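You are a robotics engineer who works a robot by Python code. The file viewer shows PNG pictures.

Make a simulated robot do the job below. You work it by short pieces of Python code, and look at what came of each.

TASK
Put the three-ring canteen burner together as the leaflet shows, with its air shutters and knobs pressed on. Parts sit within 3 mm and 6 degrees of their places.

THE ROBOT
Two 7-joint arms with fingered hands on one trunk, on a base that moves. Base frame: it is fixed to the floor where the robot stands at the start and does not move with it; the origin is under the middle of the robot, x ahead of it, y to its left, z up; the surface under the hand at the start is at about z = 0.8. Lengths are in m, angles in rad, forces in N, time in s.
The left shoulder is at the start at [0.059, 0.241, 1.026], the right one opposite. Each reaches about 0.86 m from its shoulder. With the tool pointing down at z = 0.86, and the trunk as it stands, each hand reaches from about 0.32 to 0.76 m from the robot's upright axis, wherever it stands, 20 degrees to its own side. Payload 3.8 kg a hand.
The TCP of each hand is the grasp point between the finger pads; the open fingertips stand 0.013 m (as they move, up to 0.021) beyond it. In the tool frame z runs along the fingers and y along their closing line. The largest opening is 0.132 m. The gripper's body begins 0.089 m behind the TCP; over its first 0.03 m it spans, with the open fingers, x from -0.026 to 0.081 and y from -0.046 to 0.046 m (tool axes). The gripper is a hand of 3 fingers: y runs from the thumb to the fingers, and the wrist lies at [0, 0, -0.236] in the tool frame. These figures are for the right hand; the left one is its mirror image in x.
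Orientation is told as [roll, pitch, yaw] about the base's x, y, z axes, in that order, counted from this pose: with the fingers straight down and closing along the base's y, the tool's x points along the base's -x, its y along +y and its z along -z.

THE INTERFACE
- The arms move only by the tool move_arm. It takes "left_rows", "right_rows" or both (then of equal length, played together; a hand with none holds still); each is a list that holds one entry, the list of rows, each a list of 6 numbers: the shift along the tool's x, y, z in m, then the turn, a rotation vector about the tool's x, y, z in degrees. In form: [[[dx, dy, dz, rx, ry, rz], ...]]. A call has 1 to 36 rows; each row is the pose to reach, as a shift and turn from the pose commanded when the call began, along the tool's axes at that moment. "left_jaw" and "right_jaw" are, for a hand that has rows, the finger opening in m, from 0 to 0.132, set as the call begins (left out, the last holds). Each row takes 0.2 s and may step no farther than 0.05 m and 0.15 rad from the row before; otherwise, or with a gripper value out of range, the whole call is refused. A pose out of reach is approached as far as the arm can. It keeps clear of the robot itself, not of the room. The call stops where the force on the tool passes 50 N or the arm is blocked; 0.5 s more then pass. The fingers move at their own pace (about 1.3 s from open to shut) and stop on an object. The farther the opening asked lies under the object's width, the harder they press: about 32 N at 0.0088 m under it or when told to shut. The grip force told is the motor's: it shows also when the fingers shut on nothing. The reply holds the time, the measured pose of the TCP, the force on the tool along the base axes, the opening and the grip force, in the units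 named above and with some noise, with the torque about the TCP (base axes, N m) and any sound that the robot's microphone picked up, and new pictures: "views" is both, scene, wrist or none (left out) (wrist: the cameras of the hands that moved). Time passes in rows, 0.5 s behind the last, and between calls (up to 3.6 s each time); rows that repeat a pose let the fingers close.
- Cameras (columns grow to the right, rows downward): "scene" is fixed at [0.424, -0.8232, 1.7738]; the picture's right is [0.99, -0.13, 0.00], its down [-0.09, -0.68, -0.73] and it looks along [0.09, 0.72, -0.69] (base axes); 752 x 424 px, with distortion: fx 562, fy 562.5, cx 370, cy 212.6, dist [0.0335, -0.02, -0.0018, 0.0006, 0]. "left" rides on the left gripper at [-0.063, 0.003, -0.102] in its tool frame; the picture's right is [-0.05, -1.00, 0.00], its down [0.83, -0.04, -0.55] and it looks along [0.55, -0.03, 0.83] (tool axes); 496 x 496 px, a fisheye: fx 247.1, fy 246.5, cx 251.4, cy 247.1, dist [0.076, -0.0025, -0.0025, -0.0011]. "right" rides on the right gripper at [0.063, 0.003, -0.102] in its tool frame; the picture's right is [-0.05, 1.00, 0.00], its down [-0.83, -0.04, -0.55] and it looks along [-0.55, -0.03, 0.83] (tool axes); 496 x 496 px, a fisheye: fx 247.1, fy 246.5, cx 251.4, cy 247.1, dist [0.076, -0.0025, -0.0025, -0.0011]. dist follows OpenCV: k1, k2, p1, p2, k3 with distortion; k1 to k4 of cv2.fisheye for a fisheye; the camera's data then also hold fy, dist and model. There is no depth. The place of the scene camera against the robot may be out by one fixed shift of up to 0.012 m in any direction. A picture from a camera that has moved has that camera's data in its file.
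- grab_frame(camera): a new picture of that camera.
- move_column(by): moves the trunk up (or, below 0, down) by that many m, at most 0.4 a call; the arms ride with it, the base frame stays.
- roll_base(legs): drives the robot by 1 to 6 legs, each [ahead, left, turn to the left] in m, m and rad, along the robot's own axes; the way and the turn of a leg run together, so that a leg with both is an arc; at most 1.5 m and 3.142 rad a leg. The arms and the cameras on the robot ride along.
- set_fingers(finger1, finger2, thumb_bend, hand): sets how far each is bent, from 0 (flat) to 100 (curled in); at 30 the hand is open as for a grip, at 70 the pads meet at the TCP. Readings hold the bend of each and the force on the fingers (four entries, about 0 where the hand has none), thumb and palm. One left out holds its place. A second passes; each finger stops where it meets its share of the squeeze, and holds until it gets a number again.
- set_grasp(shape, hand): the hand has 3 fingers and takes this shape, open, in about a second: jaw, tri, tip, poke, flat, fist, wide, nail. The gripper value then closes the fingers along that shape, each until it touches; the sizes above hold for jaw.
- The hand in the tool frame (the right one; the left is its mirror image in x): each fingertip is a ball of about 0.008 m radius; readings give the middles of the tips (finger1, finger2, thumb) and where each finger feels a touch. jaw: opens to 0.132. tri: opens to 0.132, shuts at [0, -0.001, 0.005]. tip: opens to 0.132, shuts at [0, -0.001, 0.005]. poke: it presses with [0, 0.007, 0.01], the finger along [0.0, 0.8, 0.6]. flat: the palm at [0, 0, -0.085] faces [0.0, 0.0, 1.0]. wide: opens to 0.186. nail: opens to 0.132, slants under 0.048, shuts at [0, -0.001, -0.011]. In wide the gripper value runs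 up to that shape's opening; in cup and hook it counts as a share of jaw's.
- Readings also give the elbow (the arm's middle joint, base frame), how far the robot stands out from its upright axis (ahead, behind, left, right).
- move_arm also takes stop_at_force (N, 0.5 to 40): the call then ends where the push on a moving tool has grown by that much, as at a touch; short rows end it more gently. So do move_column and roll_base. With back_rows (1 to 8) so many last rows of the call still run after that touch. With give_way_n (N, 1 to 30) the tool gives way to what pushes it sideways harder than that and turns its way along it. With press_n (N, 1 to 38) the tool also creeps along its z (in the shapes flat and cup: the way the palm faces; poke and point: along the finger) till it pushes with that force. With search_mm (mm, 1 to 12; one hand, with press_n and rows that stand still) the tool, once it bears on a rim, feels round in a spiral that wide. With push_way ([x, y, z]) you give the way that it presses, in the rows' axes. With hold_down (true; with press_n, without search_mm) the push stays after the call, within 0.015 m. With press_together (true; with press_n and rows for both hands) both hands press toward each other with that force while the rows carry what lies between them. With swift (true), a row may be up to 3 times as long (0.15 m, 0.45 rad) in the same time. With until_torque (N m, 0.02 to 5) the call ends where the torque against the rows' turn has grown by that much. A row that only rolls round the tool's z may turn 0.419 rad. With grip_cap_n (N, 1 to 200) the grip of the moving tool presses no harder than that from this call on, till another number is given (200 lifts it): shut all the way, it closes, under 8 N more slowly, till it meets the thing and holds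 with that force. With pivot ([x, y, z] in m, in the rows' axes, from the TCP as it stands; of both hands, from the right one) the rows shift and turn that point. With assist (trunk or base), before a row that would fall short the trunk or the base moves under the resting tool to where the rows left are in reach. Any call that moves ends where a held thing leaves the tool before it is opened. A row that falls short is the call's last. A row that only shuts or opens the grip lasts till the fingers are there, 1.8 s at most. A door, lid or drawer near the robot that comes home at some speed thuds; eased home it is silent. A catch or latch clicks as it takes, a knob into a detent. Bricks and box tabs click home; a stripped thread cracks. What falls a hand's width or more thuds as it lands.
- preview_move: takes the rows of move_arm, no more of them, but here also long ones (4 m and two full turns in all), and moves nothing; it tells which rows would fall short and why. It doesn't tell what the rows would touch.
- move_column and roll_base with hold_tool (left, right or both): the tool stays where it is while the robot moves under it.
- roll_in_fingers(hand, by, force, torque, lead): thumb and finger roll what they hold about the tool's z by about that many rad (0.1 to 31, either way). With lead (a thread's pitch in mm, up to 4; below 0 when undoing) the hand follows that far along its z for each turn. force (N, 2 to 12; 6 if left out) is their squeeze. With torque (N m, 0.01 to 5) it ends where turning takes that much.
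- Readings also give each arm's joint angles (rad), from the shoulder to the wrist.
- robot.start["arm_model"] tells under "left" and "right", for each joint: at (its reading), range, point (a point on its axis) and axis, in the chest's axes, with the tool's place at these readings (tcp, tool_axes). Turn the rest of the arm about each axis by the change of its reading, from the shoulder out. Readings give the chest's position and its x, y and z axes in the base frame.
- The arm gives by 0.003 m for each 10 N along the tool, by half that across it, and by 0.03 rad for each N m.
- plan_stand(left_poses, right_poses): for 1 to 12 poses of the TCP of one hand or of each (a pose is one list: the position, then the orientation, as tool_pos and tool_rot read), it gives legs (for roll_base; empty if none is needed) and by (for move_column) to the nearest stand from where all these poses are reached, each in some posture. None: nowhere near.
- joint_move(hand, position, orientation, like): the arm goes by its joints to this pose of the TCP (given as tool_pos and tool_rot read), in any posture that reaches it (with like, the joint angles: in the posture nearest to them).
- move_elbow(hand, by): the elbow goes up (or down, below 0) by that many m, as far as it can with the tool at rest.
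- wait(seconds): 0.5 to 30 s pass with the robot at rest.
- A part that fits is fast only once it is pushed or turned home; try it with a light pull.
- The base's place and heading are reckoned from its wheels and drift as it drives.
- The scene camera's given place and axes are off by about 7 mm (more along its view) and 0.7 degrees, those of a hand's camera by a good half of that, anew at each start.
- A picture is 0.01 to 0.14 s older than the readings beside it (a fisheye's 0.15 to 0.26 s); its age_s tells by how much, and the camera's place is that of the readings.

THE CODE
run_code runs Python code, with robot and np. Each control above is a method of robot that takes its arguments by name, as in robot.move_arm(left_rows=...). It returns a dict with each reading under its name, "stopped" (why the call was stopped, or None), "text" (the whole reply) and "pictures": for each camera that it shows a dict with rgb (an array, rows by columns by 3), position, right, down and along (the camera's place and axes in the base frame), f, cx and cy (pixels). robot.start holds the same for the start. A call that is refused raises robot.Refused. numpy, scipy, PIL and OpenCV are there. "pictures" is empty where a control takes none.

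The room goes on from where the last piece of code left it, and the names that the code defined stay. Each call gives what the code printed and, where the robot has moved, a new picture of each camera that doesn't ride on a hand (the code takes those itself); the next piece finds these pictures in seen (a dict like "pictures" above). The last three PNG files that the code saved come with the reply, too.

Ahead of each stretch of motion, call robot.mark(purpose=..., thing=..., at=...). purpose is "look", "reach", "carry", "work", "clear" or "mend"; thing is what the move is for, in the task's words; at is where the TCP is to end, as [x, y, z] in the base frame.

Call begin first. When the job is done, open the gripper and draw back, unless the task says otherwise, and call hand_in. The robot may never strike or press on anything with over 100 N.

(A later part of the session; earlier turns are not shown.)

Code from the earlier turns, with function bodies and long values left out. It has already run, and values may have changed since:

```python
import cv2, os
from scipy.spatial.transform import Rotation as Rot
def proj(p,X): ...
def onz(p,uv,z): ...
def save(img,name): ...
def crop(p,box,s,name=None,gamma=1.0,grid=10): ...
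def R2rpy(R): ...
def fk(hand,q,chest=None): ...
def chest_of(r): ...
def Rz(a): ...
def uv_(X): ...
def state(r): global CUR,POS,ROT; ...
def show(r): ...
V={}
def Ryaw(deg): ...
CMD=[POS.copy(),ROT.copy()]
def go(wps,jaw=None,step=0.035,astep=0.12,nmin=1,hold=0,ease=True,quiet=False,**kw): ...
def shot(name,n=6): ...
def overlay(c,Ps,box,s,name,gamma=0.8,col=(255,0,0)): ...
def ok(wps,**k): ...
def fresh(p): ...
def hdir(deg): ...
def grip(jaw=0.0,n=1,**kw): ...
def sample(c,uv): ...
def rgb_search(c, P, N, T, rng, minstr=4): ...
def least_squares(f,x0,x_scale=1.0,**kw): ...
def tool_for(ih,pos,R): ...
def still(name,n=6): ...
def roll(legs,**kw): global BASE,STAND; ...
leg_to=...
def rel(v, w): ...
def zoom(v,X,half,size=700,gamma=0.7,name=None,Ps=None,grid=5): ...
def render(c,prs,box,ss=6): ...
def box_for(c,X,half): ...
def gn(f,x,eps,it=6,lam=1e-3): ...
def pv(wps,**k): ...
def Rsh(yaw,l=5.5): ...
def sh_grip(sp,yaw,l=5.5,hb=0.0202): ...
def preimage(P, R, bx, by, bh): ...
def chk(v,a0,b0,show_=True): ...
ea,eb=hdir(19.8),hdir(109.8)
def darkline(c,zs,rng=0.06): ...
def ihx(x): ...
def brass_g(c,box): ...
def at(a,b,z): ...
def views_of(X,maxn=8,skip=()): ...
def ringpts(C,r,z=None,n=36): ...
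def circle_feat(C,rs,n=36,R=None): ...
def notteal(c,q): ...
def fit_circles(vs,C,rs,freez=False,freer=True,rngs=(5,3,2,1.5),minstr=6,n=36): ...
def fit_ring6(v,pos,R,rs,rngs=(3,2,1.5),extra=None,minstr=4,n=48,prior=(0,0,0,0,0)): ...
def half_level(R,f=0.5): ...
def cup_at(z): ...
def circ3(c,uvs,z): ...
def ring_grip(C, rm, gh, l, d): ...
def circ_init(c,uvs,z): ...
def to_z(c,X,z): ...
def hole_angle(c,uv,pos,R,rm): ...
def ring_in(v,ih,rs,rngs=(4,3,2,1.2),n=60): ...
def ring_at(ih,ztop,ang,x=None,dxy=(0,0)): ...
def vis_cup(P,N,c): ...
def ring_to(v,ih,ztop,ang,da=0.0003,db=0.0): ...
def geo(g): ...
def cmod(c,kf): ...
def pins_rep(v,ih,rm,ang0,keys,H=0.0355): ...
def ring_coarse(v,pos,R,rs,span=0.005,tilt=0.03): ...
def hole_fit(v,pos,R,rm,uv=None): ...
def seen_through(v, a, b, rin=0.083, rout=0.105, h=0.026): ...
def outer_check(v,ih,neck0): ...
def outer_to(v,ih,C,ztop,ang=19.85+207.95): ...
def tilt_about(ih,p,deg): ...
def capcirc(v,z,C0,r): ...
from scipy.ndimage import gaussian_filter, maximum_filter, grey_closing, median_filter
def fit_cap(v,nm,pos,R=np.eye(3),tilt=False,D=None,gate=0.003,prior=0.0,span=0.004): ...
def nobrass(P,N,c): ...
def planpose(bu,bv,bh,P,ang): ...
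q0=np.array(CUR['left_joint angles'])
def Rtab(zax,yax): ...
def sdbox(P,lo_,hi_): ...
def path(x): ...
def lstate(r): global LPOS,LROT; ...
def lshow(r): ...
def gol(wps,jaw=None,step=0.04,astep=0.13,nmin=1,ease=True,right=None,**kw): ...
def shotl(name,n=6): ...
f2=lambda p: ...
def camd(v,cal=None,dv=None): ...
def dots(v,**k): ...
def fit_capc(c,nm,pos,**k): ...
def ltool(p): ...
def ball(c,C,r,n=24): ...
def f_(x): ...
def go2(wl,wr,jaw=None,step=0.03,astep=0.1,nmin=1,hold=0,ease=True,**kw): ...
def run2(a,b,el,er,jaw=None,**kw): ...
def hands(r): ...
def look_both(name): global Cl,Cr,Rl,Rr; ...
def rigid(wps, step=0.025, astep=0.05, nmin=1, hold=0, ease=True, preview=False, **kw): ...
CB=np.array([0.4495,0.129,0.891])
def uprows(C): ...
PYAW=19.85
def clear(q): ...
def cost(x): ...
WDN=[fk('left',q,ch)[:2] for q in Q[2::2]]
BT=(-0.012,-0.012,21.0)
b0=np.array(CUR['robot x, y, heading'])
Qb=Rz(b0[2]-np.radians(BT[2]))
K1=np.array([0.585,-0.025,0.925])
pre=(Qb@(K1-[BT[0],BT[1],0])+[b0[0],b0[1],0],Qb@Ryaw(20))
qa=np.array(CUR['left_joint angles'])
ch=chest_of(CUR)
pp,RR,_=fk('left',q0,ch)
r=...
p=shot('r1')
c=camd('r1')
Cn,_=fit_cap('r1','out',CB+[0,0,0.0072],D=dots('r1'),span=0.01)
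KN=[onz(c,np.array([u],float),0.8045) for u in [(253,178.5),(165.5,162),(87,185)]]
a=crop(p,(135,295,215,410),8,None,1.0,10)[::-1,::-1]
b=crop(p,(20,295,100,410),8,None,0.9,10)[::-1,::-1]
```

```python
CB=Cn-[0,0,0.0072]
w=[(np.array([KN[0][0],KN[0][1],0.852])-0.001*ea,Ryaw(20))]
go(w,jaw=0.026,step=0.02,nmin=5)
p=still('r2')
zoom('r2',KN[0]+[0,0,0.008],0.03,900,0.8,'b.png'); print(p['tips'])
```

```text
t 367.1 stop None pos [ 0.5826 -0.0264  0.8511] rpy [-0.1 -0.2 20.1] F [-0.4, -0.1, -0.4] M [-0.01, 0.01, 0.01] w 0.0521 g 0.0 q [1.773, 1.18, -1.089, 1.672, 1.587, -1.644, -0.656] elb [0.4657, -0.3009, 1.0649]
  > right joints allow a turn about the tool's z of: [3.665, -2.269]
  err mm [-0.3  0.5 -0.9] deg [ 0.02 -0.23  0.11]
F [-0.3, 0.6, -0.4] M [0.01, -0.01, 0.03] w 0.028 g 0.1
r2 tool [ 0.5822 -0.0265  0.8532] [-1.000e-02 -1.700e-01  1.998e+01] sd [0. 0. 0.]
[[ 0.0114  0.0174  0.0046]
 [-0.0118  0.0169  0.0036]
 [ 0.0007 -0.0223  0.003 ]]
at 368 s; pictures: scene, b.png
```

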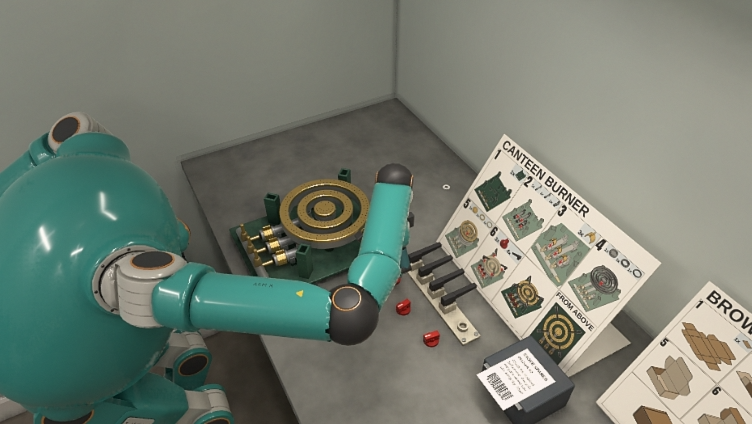

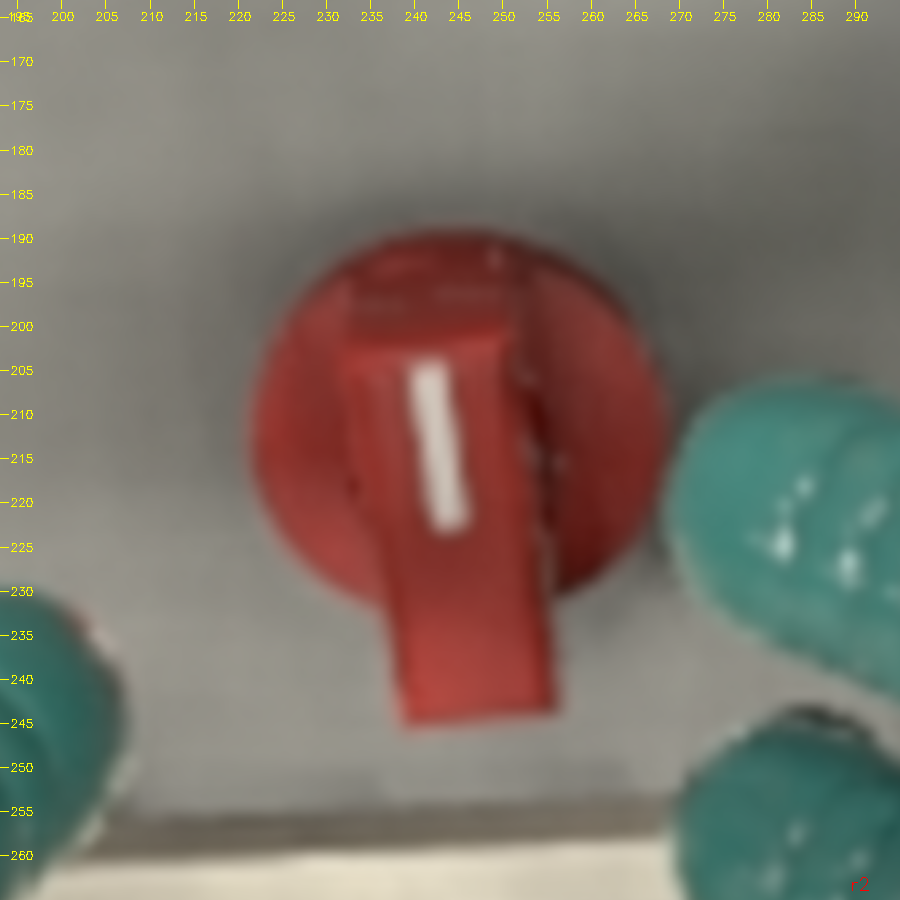

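```python
def redm(c,box):
    I=c['rgb'][box[1]:box[3],box[0]:box[2]].astype(np.float32); d=I[...,0]-I[...,1]; s=d/(I[...,0]+I[...,1]+12)
    core=(s>0.27).astype(np.float32); ref=gaussian_filter(d*core,2)/(gaussian_filter(core,2)+1e-4); ref=np.where(gaussian_filter(core,2)>0.01,ref,90)
    m=np.where(s>0.33,1,np.clip((d-4)/(ref-4),0,1))*np.clip((s-0.05)/0.05,0,1)
    m*=np.clip(1-((I[...,1]-I[...,2])/(I[...,1]+8)-0.2)/0.08*(s<0.27),0,1)
    teal=(I[...,1]>I[...,0]*1.25)&(I[...,2]>I[...,0]*1.2)&(I[...,2]>I[...,1]*0.85)
    return m,teal
def boxp(x0,x1,y,z0,z1): return np.array([[x,s*y,z] for x in (x0,x1) for s in (-1,1) for z in (z0,z1)])
def cylp(r,z0,z1,n=32): return np.vstack([ringpts([0,0,z],r,n=n) for z in (z0,z1)])
def knob_pr(d): # x along the bar, mark at -x; origin at the skirt's bottom
    r,hs,L,W,H,m0,m1,mw=d
    return [cylp(r,0,hs),boxp(-L,L,W,hs,H)],[boxp(-m0,-m1,mw,H,H+0.0001)]
def knob_img(c,d,pos,R,b):
    a,m=knob_pr(d); return render(c,[q@R.T+pos for q in a],b)-render(c,[q@R.T+pos for q in m],b)
KD=np.array([0.017,0.003,0.0165,0.006,0.022,0.0155,0.003,0.001])
obsK=[('r1',0),('r2',0),('k2',1),('k2',2),('p6',1),('n1',1),('o7',0)]
data=[]
for v,i in obsK:
    c=camd(v); P=KN[i].copy(); P[2]=0.8004
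    if v=='k2':
        P=onz(c,np.array([[(108,50),(140,198)][i-1]],float),0.802); P[2]=0.8004
    b=box_for(c,P+[0,0,0.01],0.032); m,t=redm(c,b); w=1.0-cv2.dilate(t.astype(np.uint8),np.ones((4,4),np.uint8)); data.append((c,b,m,w,P))
def kres(d,x,dat,sig):
    c,b,m,w,P=dat; return np.r_[gaussian_filter((knob_img(c,d,P+x[:3],Rz(np.radians(20)+x[3]*30),b)-m)*w,sig).ravel(),x[2]*500]
X=np.zeros((len(data),4))
for sig in (3,1.5):
    for j,dat in enumerate(data): X[j]=gn(lambda x:kres(KD,x,dat,sig),X[j],0.0002,5,0.003)
def allres(y): return np.concatenate([kres(y[:8],y[8+4*j:12+4*j],dat,0.8) for j,dat in enumerate(data)])
y=gn(allres,np.r_[KD,X.ravel()],0.00015,6,0.0005); KD=y[:8]; X=y[8:].reshape(-1,4); print((KD*1000).round(1))
ims=[]
for (v,i),dat,x in zip(obsK,data,X):
    P=dat[4]+x[:3]; print(v,i,P.round(4),round(20+np.degrees(x[3]*30),1),np.linalg.norm(kres(KD,x,dat,0.8)).round(1)); R=Rz(np.radians(20)+x[3]*30); a,m=knob_pr(KD)
    ims.append(zoom(v,P+[0,0,0.01],0.028,400,0.8,None,[a[0]@R.T+P,a[1]@R.T+P,m[0]@R.T+P]))
ims.append(ims[0]*0); save(np.vstack([np.hstack(ims[:4]),np.hstack(ims[4:])]),'a.png')
```

```text
[16.2  4.2 15.   5.7 20.3 14.1  2.1  1.1]
r1 0 [ 0.5853 -0.0268  0.7993] 23.2 2.3
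r2 0 [ 0.5866 -0.0259  0.8011] 23.3 2.3
k2 1 [ 0.5918 -0.1072  0.801 ] 29.3 2.8
k2 2 [ 0.6335 -0.1937  0.7995] 12.5 3.8
p6 1 [ 0.5973 -0.1091  0.7996] 28.8 4.3
n1 1 [ 0.5964 -0.1104  0.7984] 27.5 2.3
o7 0 [ 0.5893 -0.028   0.7992] 22.7 2.1
at 368 s; pictures: a.png
```

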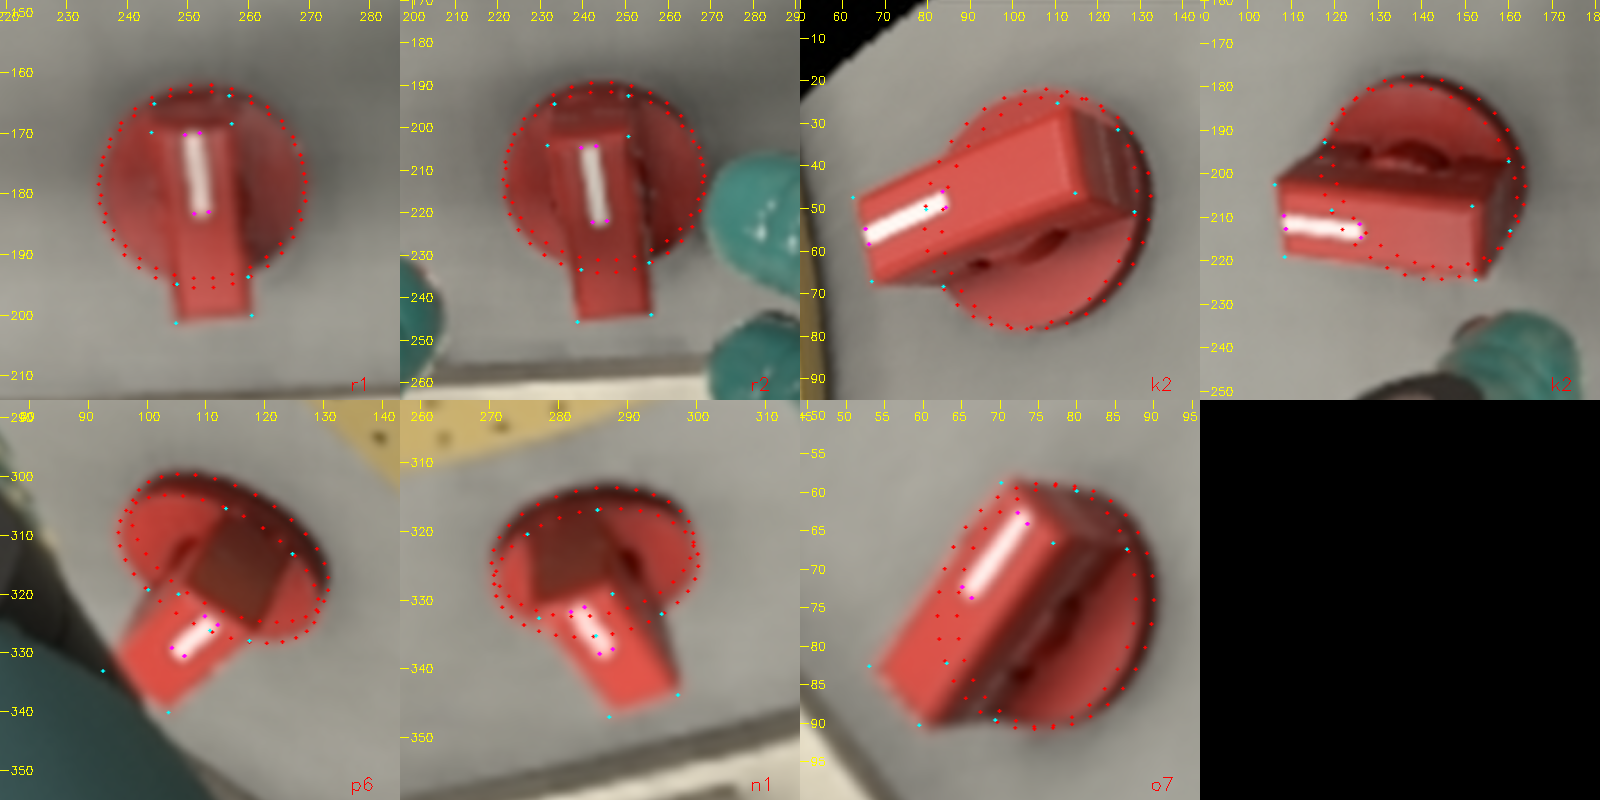

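```python
def fit_knob(v,pos,R,free6=False,zw=500,sigs=(3,1.5,0.8),tw=30,show_=None,excl=None):
    c=camd(v); b=box_for(c,pos+R@[0,0,0.01],0.03); m,t=redm(c,b); w=1.0-cv2.dilate(t.astype(np.uint8),np.ones((4,4),np.uint8))
    if excl is not None: w=w*(1-(render(c,excl,b)>0.01))
    n=6 if free6 else 4
    def ap(x):
        rv=np.r_[x[4:]*30 if free6 else [0,0],x[3]*30]; Q_=Rot.from_rotvec(rv).as_matrix(); piv=R@[0,0,0.012]
        return pos+x[:3]+piv-Q_@piv,Q_@R
    f=lambda x,sig:np.r_[gaussian_filter((knob_img(c,KD,*ap(x),b)-m)*w,sig).ravel(),x[2]*zw,x[4:]*tw]
    x=np.zeros(n)
    for sig in sigs: x=gn(lambda x:f(x,sig),x,0.00015,5,0.001)
    P,R_=ap(x); print(v,'knob',P.round(4),'yaw',np.degrees(np.arctan2(R_[1,0],R_[0,0])).round(1),'tilt',np.degrees(R_[:2,2]).round(1),'rms',np.linalg.norm(f(x,0.8)).round(1))
    if show_:
        a,mk=knob_pr(KD); zoom(v,P+R_@[0,0,0.01],0.035,800,0.8,show_,[a[0]@R_.T+P,a[1]@R_.T+P,mk[0]@R_.T+P])
    return P,R_
yawof=lambda R:np.degrees(np.arctan2(R[1,0],R[0,0]))
def knob_grip(P,R,l=4,h=0.0148):
    Rt=Rsh(yawof(R),l); return P+[0,0,h]-Rt@[0,-0.0005,0.0043],Rt
Pk,Rk=fit_knob('r2',np.array([0.5866,-0.0259,0.8008]),Rz(np.radians(23.3)),zw=1500)
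g=knob_grip(Pk,Rk)
r=go([rel('r2',(g[0]+[0,0,0.017],g[1])),rel('r2',g)],step=0.01,nmin=4)
p=still('r3'); Pk,Rk=fit_knob('r3',Pk,Rk,show_='a.png'); print('in hand',((Pk+[0,0,0.0148]-p['tp'])@p['tR']*1000).round(1),p['tips'],CUR['right_finger forces'])
```

```text
r2 knob [ 0.5867 -0.0259  0.801 ] yaw 23.2 tilt [0. 0.] rms 2.3
t 369.0 stop None pos [ 0.5869 -0.0248  0.8193] rpy [ 4.   0.2 23.4] F [-0.5, -0.3, 0.0] M [0.0, 0.01, 0.01] w 0.027 g 0.1 q [1.693, 1.178, -1.077, 1.641, 1.59, -1.555, -0.768] elb [0.4637, -0.3085, 1.0478]
  > right joints allow a turn about the tool's z of: [3.665, -2.094]
  err mm [-0.3  1.4  0.3] deg [-0.08  0.03  0.1 ]
F [0.3, -0.2, 0.9] M [-0.02, -0.01, 0.03] w 0.027 g 0.0
r3 tool [ 0.5859 -0.0259  0.8195] [ 3.9   0.4  23.24] sd [0. 0. 0.]
r3 knob [ 0.5858 -0.0261  0.8002] yaw 22.9 tilt [0. 0.] rms 4.2
in hand [ 0.1 -0.4  4.5] [[ 0.0119  0.0211  0.0047]
 [-0.0117  0.0201  0.004 ]
 [-0.0001 -0.0233  0.0041]] [0.0, 0.0, 0.0, 0.0, 0.0, 0.0]
at 370 s; pictures: scene, a.png
```

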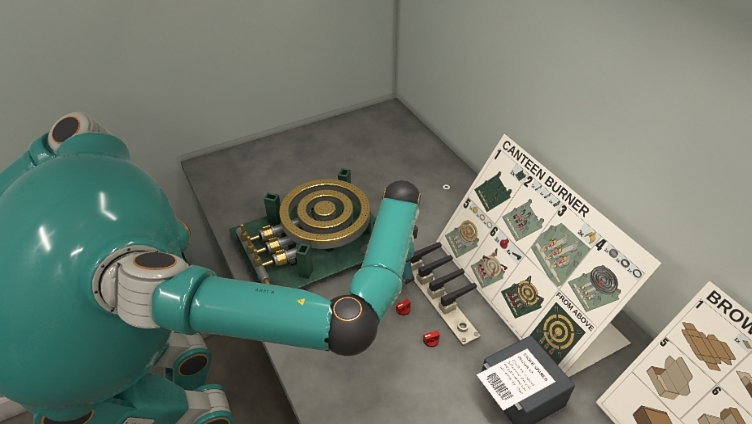

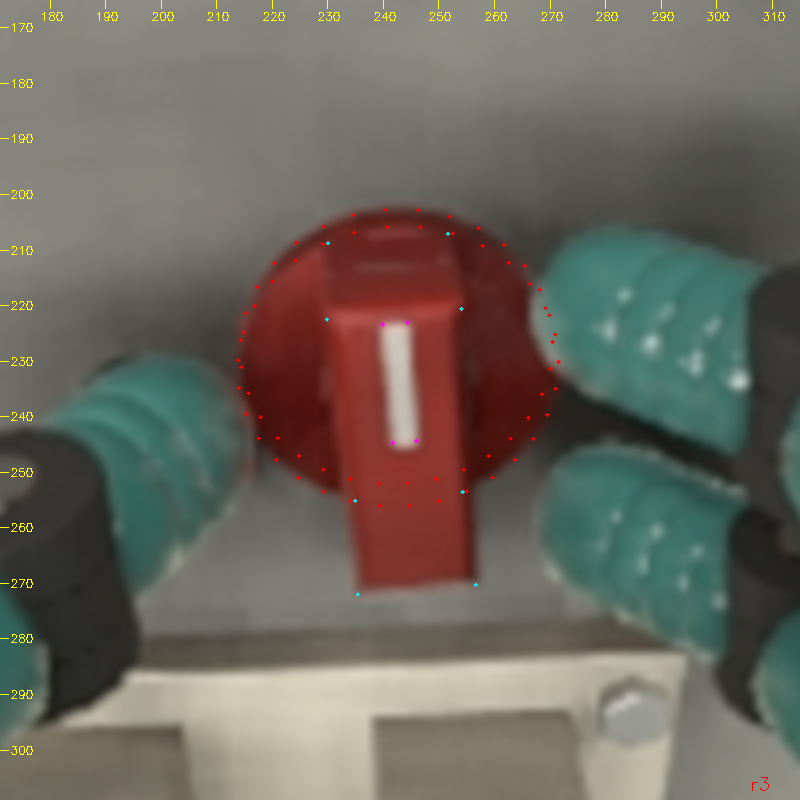

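```python
r=grip(0,n=4,grip_cap_n=25); print(r['right_touch'])
p=shot('r4'); Pk,Rk=fit_knob('r4',Pk,Rk,free6=True,show_='a.png'); ihk=((Pk-p['tp'])@p['tR'],p['tR'].T@Rk); print('in hand',(ihk[0]*1000).round(1))
SP=[CB-0.1856*ea+b*eb+[0,0,0.001] for b in (-0.0445,0,0.0445)]; print(np.round(SP,4))
ph,Rh=tool_for(ihk,SP[2]+[0,0,0.016],Rz(np.radians(PYAW)))
w=[(CMD[0]+[-0.002,0,0.04],CMD[1]),(np.array([0.555,-0.025,0.925]),Rh),(np.array([0.42,0.03,0.945]),Rh),(ph+[0.02,-0.008,0.012],Rh),(ph,Rh)]; print(ph); pv(w)
```

```text
t 371.2 stop None pos [ 0.5871 -0.0252  0.8198] rpy [ 3.8  0.3 23.4] F [0.0, -0.4, 1.6] M [-0.05, -0.02, 0.03] w 0.0103 g 24.8 q [1.695, 1.18, -1.077, 1.641, 1.588, -1.557, -0.768] elb [0.4637, -0.3085, 1.0478]
  > right joints allow a turn about the tool's z of: [3.665, -2.094]
  tips [[0.0118, 0.0105, 0.0055], [-0.0125, 0.0114, 0.0043], [-0.0001, -0.0124, 0.0031]] [11.2, 10.7, 0.0, 0.0, 23.5, 0.0]
[[0.0107, 0.005, 0.0048], [-0.0127, 0.0061, 0.0034], [0.0, -0.007, 0.0044]]
r4 tool [ 0.5861 -0.0262  0.8198] [ 3.84  0.38 23.23] sd [0. 0. 0.]
r4 knob [ 0.5864 -0.0268  0.7995] yaw 25.2 tilt [ 2.8 -1. ] rms 4.9
in hand [-0.2 -2.  20.2]
[[0.2906 0.0247 0.8909]
 [0.2755 0.0666 0.8909]
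 [0.2604 0.1085 0.8909]]
[0.25922072 0.10950752 0.92714761]
every row is in reach
at 371 s; pictures: scene, a.png
```

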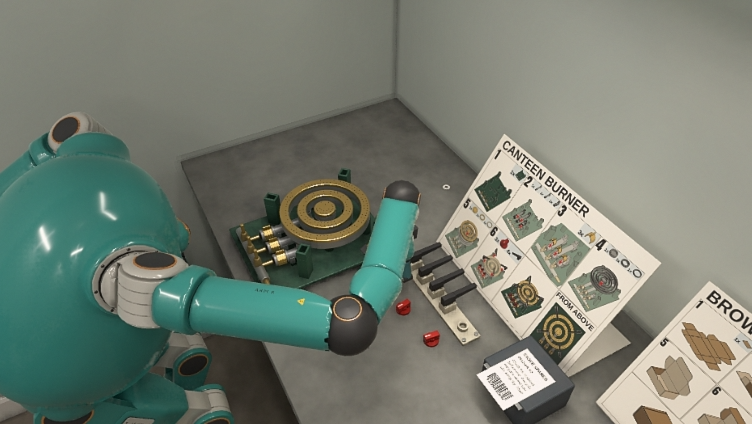

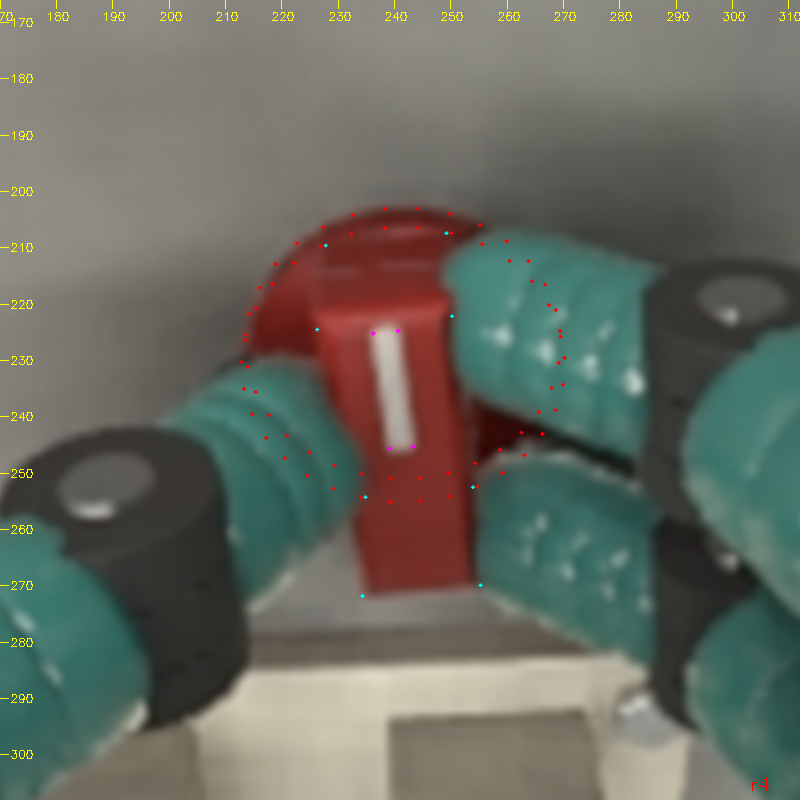

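```python
Pk,Rk=fit_knob('r4',np.array([0.5858,-0.0265,0.8003]),Rz(np.radians(24)),zw=1500); p=V['r4']; ihk=((Pk-p['tp'])@p['tR'],p['tR'].T@Rk); print('in hand',(ihk[0]*1000).round(1))
ph,Rh=tool_for(ihk,SP[2]+[0,0,0.016],Rz(np.radians(PYAW)))
w=[(CMD[0]+[-0.002,0,0.045],CMD[1]),(np.array([0.555,-0.025,0.925]),Rh),(np.array([0.42,0.035,0.945]),Rh),(ph+[0.025,-0.011,0.012],Rh),(ph,Rh)]
if ok(w):
    robot.mark(purpose='carry',thing='first knob',at=list(ph-[0,0,0.03]))
    go(w)
    p=still('r5'); print(CUR['right_touch'])
    Pk,Rk=fit_knob('r5',p['tp']+p['tR']@ihk[0],p['tR']@ihk[1],free6=True,tw=300,show_='a.png'); print('in hand',((Pk-p['tp'])@p['tR']*1000).round(1))
    overlay(camd('r5'),[np.vstack([ringpts(s_,0.0035,n=12) for s_ in SP])],(60,100,400,400),3.3,'b.png')
```

```text
r4 knob [ 0.5867 -0.0272  0.8   ] yaw 26.4 tilt [0. 0.] rms 5.4
in hand [-0.3 -2.5 19.7]
t 374.7 stop None pos [0.2611 0.1086 0.9267] rpy [ 3.7  0.2 16.8] F [0.4, -1.0, -0.9] M [-0.01, -0.01, -0.01] w 0.0104 g 24.7 q [2.117, 0.677, -1.063, 2.229, 1.808, -1.648, 0.55] elb [0.4705, -0.122, 1.1138]
  > right joints allow a turn about the tool's z of: [2.793, -3.491]
  err mm [ 1.2 -0.9  0. ] deg [-0.06 -0.23  0.15]
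F [-0.3, 0.3, -1.0] M [0.01, 0.0, 0.02] w 0.0104 g 25.1
r5 tool [0.2602 0.1076 0.9269] [ 3.78  0.35 16.72] sd [0. 0. 0.]
[[0.0112, 0.0058, 0.0063], [-0.0122, 0.0062, 0.0047], [0.0002, -0.0072, 0.0034]]
r5 knob [0.2608 0.1071 0.9066] yaw 18.1 tilt [ 2.3 -2.2] rms 9.5
in hand [-0.6 -2.  20.3]
at 375 s; pictures: scene, a.png, b.png
```

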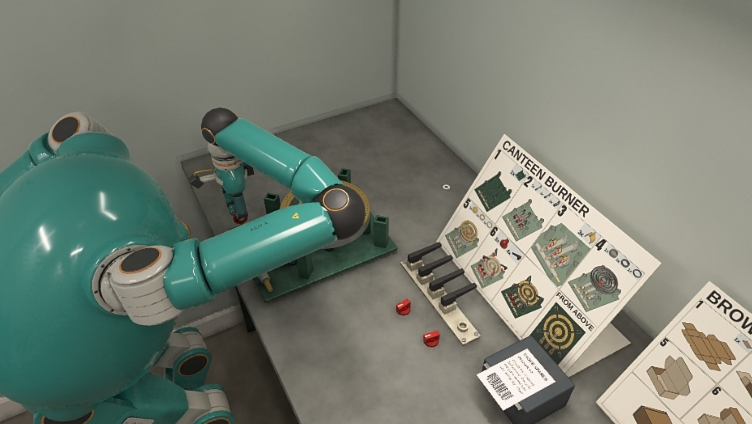

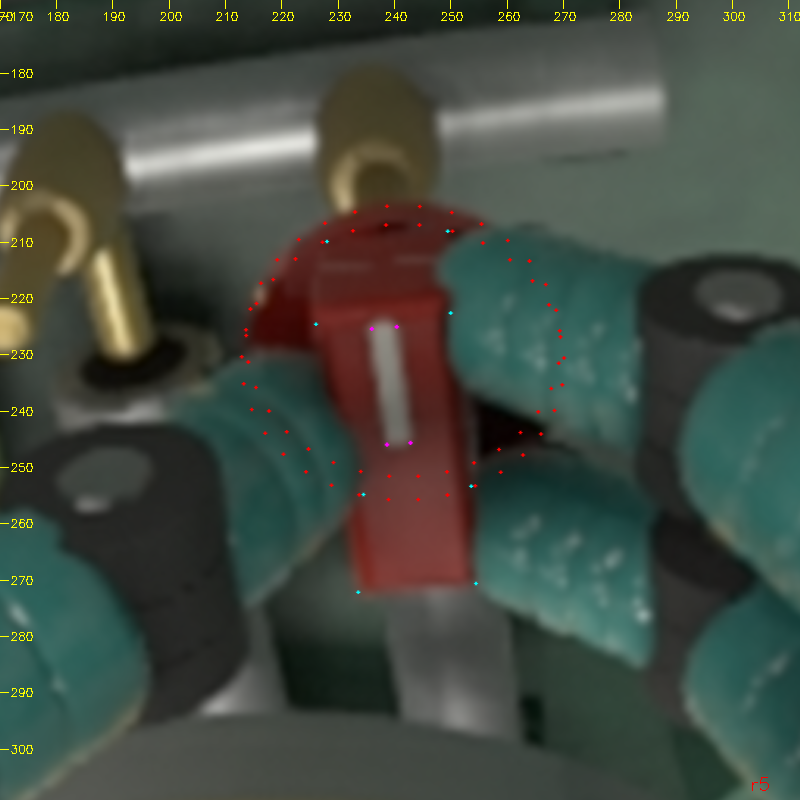

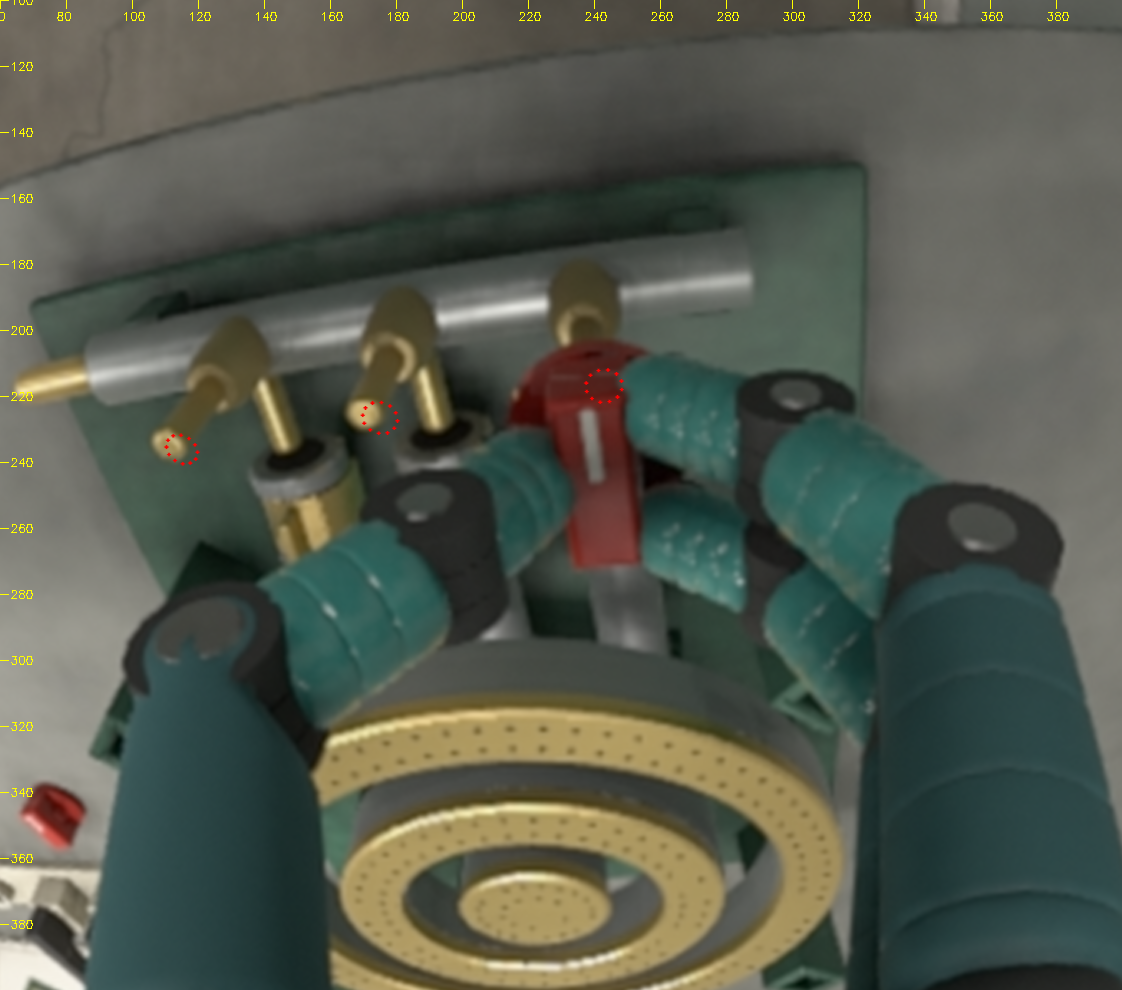

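```python
c=camd('r5')
crop(c,(95,170,265,250),8,'a.png',0.7,10)
def ih_of(v,P,R): p=V[v]; return (P-p['tp'])@p['tR'],p['tR'].T@R
def rep_ih(ih): print('   ih',(ih[0]*1000).round(1),'axis',np.degrees(ih[1][:2,2]).round(1),'yaw',np.degrees(np.arctan2(ih[1][1,0],-ih[1][0,0])).round(1))
for v in ['r3','r4','r5']:
    p=V[v]; P,R_=fit_knob(v,p['tp']+p['tR']@ihk[0],p['tR']@ihk[1],free6=True,tw=20); rep_ih(ih_of(v,P,R_))
ims=[crop(V[v],(205,195,280,280),6,None,0.6,10) for v in ['r3','r4','r5']]; save(np.hstack(ims),'b.png')
```

```text
r3 knob [ 0.5857 -0.0261  0.8002] yaw 23.0 tilt [0.2 0.4] rms 4.1
   ih [ 0.1 -1.5 19.3] axis [0.  4.2] yaw -0.3
r4 knob [ 0.5863 -0.0267  0.7996] yaw 25.1 tilt [ 3.1 -1.1] rms 4.9
   ih [-0.1 -1.9 20.1] axis [-2.   1.6] yaw 1.7
r5 knob [0.2608 0.1071 0.9066] yaw 18.0 tilt [ 2.4 -2.2] rms 9.5
   ih [-0.6 -2.  20.3] axis [-1.3  1. ] yaw 1.2
at 375 s; pictures: a.png, b.png
```

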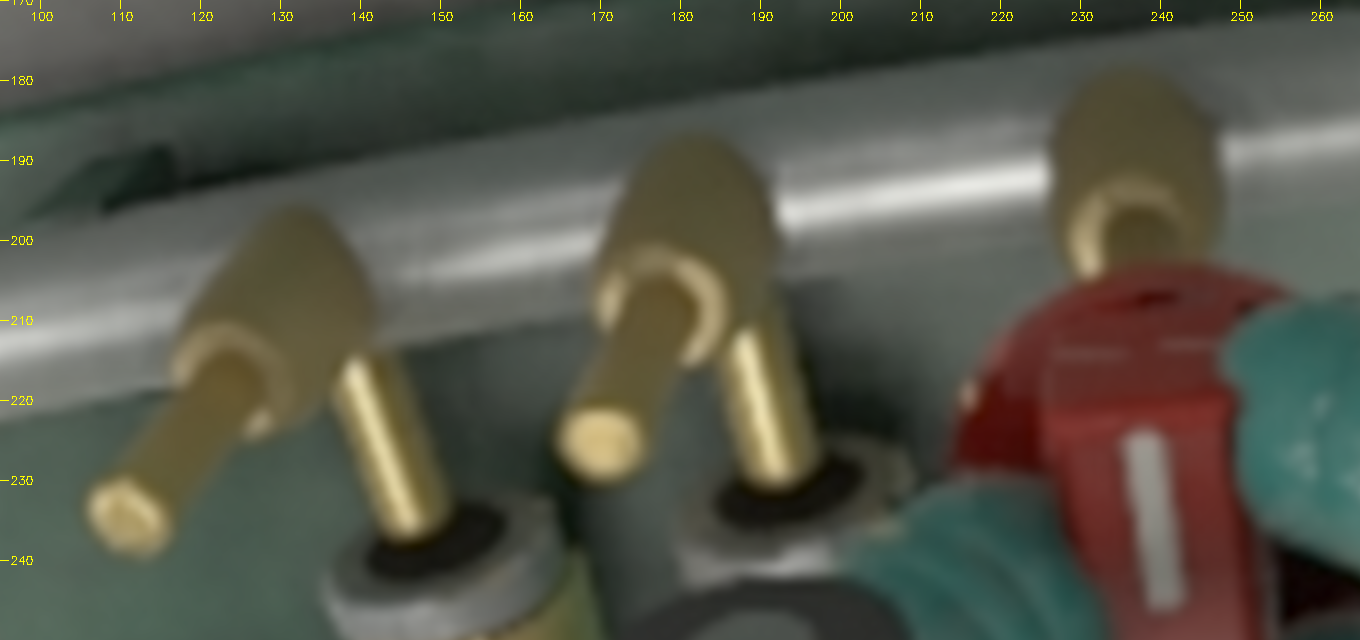

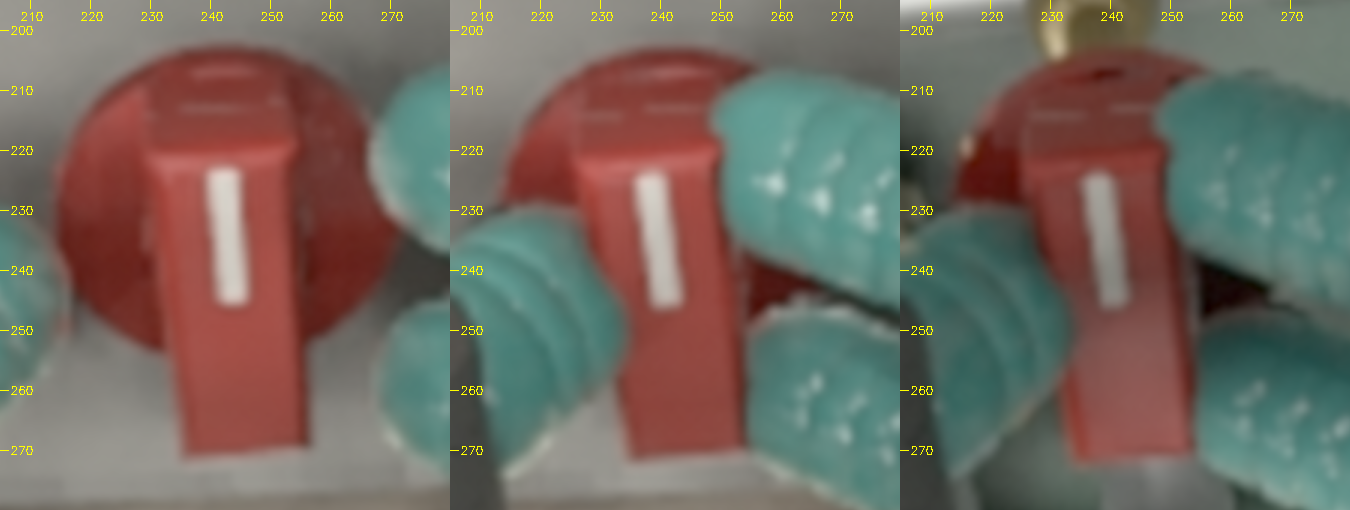

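```python
def fit_row(v,tops,cols,S0=None,sp=None,zt=None):
    c=camd(v); S0=SP[1] if S0 is None else S0
    def f(x):
        e=hdir(PYAW+90+np.degrees(x[3]*20)); r=[]
        for i,u in tops.items(): r.append(proj(c,x[:3]+(i-1)*x[5]*e)-u)
        for i,u in cols.items(): r.append((proj(c,x[:3]+(i-1)*x[5]*e-[0,0,x[4]])-u)*0.6)
        r.append([(x[5]-sp)*1e5 if sp else 0,(x[2]-zt)*1e5 if zt else 0]); return np.concatenate(r)
    s_=least_squares(f,np.r_[S0,0,0.025,0.0445],x_scale=0.001); x=s_.x; e=hdir(PYAW+90+np.degrees(x[3]*20))
    print('row',x[:3].round(4),'dyaw',np.degrees(x[3]*20).round(2),'len',x[4].round(4),'sp',x[5].round(4),'res',s_.fun.round(1)); return [x[:3]+(i-1)*x[5]*e for i in range(3)]
tops={0:(111.2,234.6),1:(170.2,225.3)}; cols={0:(124,217.5),1:(177.6,208.5),2:(237,200.3)}
for kw in [dict(sp=0.0445),dict(sp=0.044),dict(sp=0.045),dict(zt=0.8909)]: print(np.round(fit_row('r5',tops,cols,**kw)[2],4))
Cx,_=fit_cap('r5','out',CB+[0,0,0.0072],D=dots('r5',thr=0.02),span=0.004); Cx2,_=fit_cap('r5','disc',CB+[0,0,0.0072],D=dots('r5',thr=0.02),span=0.004)
print(Pk.round(4))
```

```text
row [0.2758 0.0632 0.8897] dyaw -0.31 len 0.0264 sp 0.0445 res [-0.2 -0.   0.  -0.1  0.2  0.1  0.1  0.2 -0.1  0.  -0.   0. ]
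[0.2609 0.1051 0.8897]
row [0.2749 0.0635 0.8913] dyaw -0.31 len 0.0261 sp 0.044 res [-0.2 -0.   0.  -0.1  0.2  0.1  0.1  0.2 -0.1  0.  -0.   0. ]
[0.2601 0.1049 0.8913]
row [0.2767 0.0629 0.8881] dyaw -0.31 len 0.0267 sp 0.045 res [-0.2 -0.   0.  -0.1  0.2  0.1  0.1  0.2 -0.1  0.  -0.   0. ]
[0.2616 0.1053 0.8881]
row [0.2751 0.0634 0.8909] dyaw -0.31 len 0.0262 sp 0.0441 res [-0.2 -0.   0.  -0.1  0.2  0.1  0.1  0.2 -0.1  0.   0.  -0. ]
[0.2603 0.105  0.8909]
r5 out [0.4498 0.1253 0.897 ] tilt [0. 0.] n 54 / 59 mad 0.128
r5 disc [0.2132 0.0835 1.0321] tilt [-0.  0.] n 16 / 16 mad 0.0
[0.2608 0.1071 0.9066]
at 375 s; pictures: none, as the robot has not moved
```

```python
def mk_ih(p,ax,ay,yw):
    z=np.array([np.radians(ax),np.radians(ay),-1.0]); z/=np.linalg.norm(z); x=np.array([-np.cos(np.radians(yw)),np.sin(np.radians(yw)),0]); x-=z*(x@z); x/=np.linalg.norm(x)
    return np.array(p)/1000,np.c_[x,np.cross(z,x),z]
ihk=mk_ih((-0.2,-2.0,19.6),-0.3,1.3,1.4); rep_ih(ihk)
ROW=fit_row('r5',tops,cols,sp=0.044)
t_=tool_for(ihk,ROW[2]+[0,0,0.0045],Rz(np.radians(PYAW-0.2)))
go([rel('r5',t_)],step=0.005,nmin=3)
p=still('r6'); print('socket',(p['tp']+p['tR']@ihk[0]).round(4))
overlay(camd('r6'),[np.array(ROW),np.array(ROW)-[0,0,0.0261]],(85,175,280,270),7,'a.png',0.7);
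```

```text
ih [-0.2 -2.  19.6] axis [-0.3  1.3] yaw 1.4
row [0.2749 0.0635 0.8913] dyaw -0.31 len 0.0261 sp 0.044 res [-0.2 -0.   0.  -0.1  0.2  0.1  0.1  0.2 -0.1  0.  -0.   0. ]
t 376.0 stop None pos [0.2615 0.1086 0.9149] rpy [ 1.5 -0.5 18. ] F [-0.1, -0.2, 0.2] M [-0.04, -0.02, -0.02] w 0.0104 g 24.5 q [2.119, 0.648, -1.098, 2.222, 1.787, -1.665, 0.543] elb [0.4661, -0.1108, 1.1111]
  > right joints allow a turn about the tool's z of: [2.793, -3.491]
  err mm [ 2.4  0.4 -0.3] deg [ 0.25 -0.17 -0.17]
F [-0.5, 0.2, 0.0] M [0.0, -0.01, 0.03] w 0.0104 g 25.3
r6 tool [0.2599 0.1091 0.9155] [ 1.55 -0.47 18.03] sd [0. 0. 0.]
socket [0.2607 0.1078 0.8958]
at 377 s; pictures: scene, a.png
```

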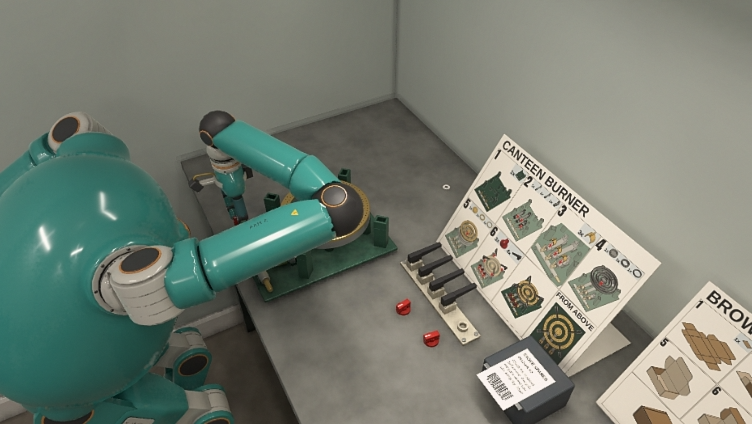

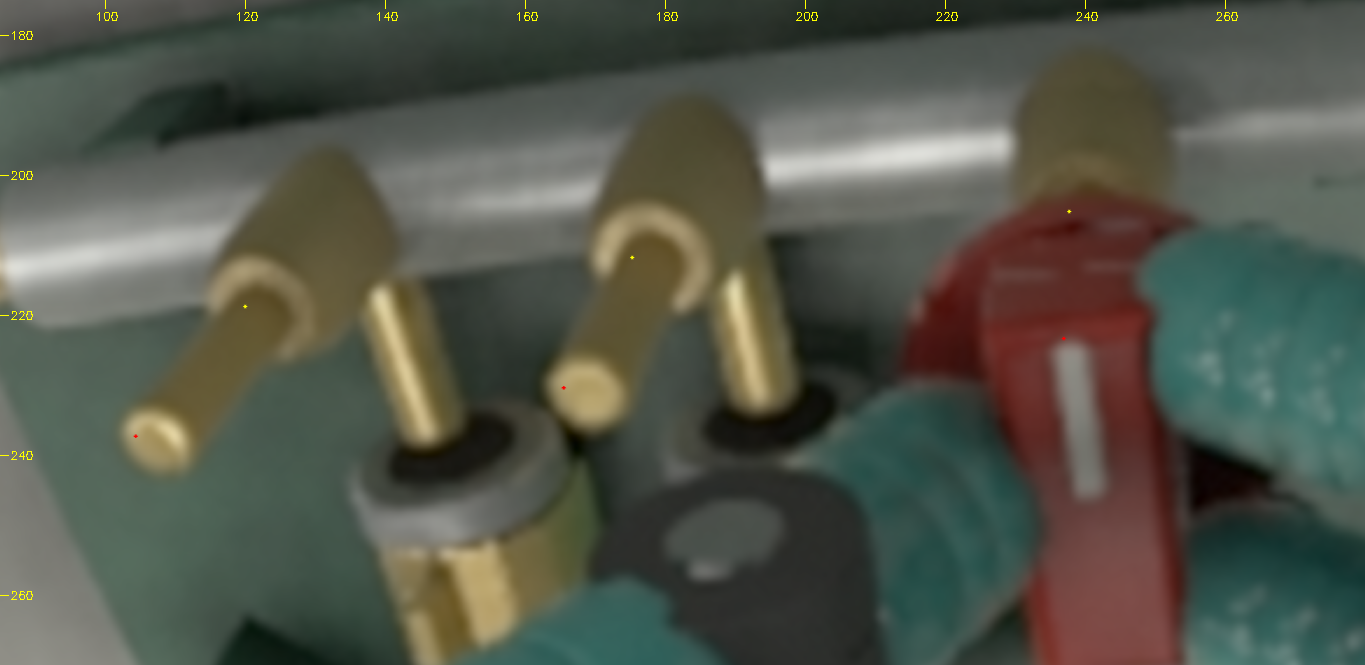

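```python
def sp_feat(c,S,rs,rb,which=(0,1,2),tops=(0,1,2)):
    P,N,T=[],[],[]
    for i in which:
        d=S[i]-c['position']; d[2]=0; dist=np.linalg.norm(d); d/=dist; e=np.array([-d[1],d[0],0])
        for r,zs in ((rs,np.arange(0.003,0.0221,0.003) if i in tops else []),(rb,np.arange(0.036,0.0461,0.0025))):
            a=np.arcsin(min(0.99,r/dist))
            for s in (-1,1):
                n=s*e*np.cos(a)-d*np.sin(a)
                for z in zs: P.append(S[i]+r*n-[0,0,z]); N.append(n); T.append([0,0,1])
        if i in tops:
            for t in np.radians(np.arange(-75,76,25)):
                n=d*np.cos(t)+e*np.sin(t); P.append(S[i]+(rs-0.0001)*n-[0,0,0.0005]); N.append(n); T.append(np.cross([0,0,1],n))
    return np.array(P),np.array(N),np.array(T,float)
def brassy(c,q):
    s=sample(c,q); return (s[:,0]>s[:,2]*1.2)&(s[:,1]>s[:,0]*0.7)&(s[:,1]<s[:,0]*1.05)
SPR=[0.0035,0.0083]
def fit_sp(v,S0,tops=(0,1,2),which=(0,1,2),freer=False,name=None,zw=600,rngs=(4,2.5,1.5,1.2)):
    c=camd(v); S0=np.array(S0); x=np.r_[0,0,0,SPR]
    for rng in rngs:
        P,N,T=sp_feat(c,S0+x[:3],x[3],x[4],which,tops); q,nn,st,k=rgb_search(c,P,N,T,rng,4)
        so=sample(c,q+nn*1.8); k&=brassy(c,q-nn*1.8)&notteal(c,q+nn*2)&~(so[:,0]>so[:,1]*1.4)
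        f=lambda x:np.r_[np.sum((proj(c,sp_feat(c,S0+x[:3],x[3],x[4],which,tops)[0][k])-q[k])*nn[k],1),x[2]*zw,(x[3:]-SPR)*(0 if freer else 1e5)]
        s_=least_squares(f,x,loss='soft_l1',f_scale=0.25,x_scale=0.001); x=s_.x
    print(v,'spindles',(S0[1]+x[:3]).round(4),'r',(x[3:]*1000).round(2),'n',k.sum(),'mad',np.median(abs(s_.fun[:k.sum()])).round(2))
    if name:
        P=sp_feat(c,S0+x[:3],x[3],x[4],which,tops)[0]; U=proj(c,P); b=np.r_[U.min(0)-12,U.max(0)+[12,25]].astype(int)
        overlay(c,[P[k],P[~k]],tuple(b),min(8,1400/(b[2]-b[0])),name,0.7)
    return S0+x[:3],x[3:]
R5,rr=fit_sp('r5',ROW,tops=(0,1),freer=True,zw=3000); SPR=list(rr)
R5,_=fit_sp('r5',ROW,tops=(0,1))
R6,_=fit_sp('r6',np.array(ROW)+[0,0.002,0],tops=(0,1),name='a.png')
print('socket - spindle',((V['r6']['tp']+V['r6']['tR']@ihk[0]-R6[2])*1000).round(1))
```

```text
r5 spindles [0.2744 0.0636 0.8914] r [3.8 8.5] n 67 mad 0.25
r5 spindles [0.2743 0.0637 0.8918] r [3.8 8.5] n 68 mad 0.22
r6 spindles [0.2748 0.0657 0.8913] r [3.8 8.5] n 66 mad 0.24
socket - spindle [0.6 0.6 4.5]
at 377 s; pictures: a.png
```

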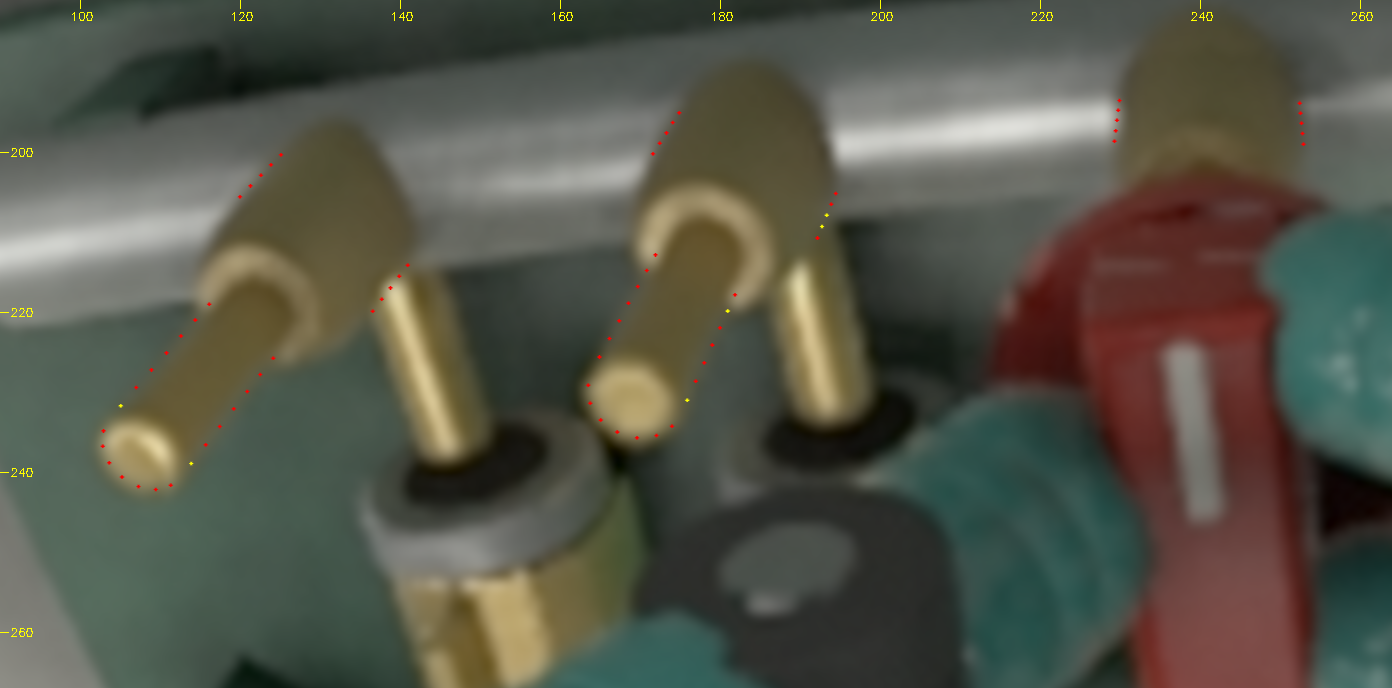

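```python
robot.mark(purpose='work',thing='first knob',at=list(CMD[0]-[0,0,0.019]))
r=go([(CMD[0]+[-0.0002,-0.0006,-0.003],CMD[1]),(CMD[0]+[-0.0002,-0.0006,-0.022],CMD[1])],step=0.004,ease=False,stop_at_force=6)
def knob_state(v,S,i,tops):
    p=shot(v); R_,_=fit_sp(v,S,tops=tops,name='a.png'); P,Rk_=fit_knob(v,p['tp']+p['tR']@ihk[0],p['tR']@ihk[1],free6=True,tw=100); rep_ih(ih_of(v,P,Rk_))
    print('socket - spindle',((p['tp']+p['tR']@ihk[0]-R_[i])*1000).round(1),'by knob fit',((P-R_[i])*1000).round(1),CUR.get('right_touch'),CUR['right_finger forces']); return R_
R7=knob_state('r7',R6,2,(0,1))
```

```text
t 378.3 stop stopped in row 6 (right hand): the force on the tool changed by as much as was asked; the commanded pose now lies on the row's line, as far along as the tool got pos [0.2613 0.1083 0.8982] rpy [ 1.5 -0.5 18. ] F [0.1, 0.2, 1.0] M [-0.08, 0.0, -0.01] w 0.0104 g 25.1 q [2.115, 0.658, -1.166, 2.239, 1.751, -1.607, 0.539] elb [0.4664, -0.1146, 1.1135]
  > right joints allow a turn about the tool's z of: [2.793, -3.491]
  > heard: snap
  > stopped in row 6 (right hand): the force on the tool changed by as much as was asked; the commanded pose now lies on the row's line, as far along as the tool got
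r7 tool [0.2609 0.1079 0.8981] [ 1.46 -0.45 17.87] sd [0. 0. 0.]
r7 spindles [0.2757 0.065  0.891 ] r [3.8 8.5] n 60 mad 0.19
r7 knob [0.262  0.1071 0.8765] yaw 18.4 tilt [ 4.1 -0.5] rms 9.1
   ih [-0.6 -1.6 21.5] axis [-4.3 -0.3] yaw 0.4
socket - spindle [  0.8   0.1 -12.6] by knob fit [  1.    0.7 -14.5] [[0.0107, 0.0043, 0.0051], [-0.0117, 0.0059, 0.0043], [-0.0001, -0.007, 0.0036]] [12.1, 10.8, 0.0, 0.0, 24.8, 0.0]
at 378 s; pictures: scene, a.png
```

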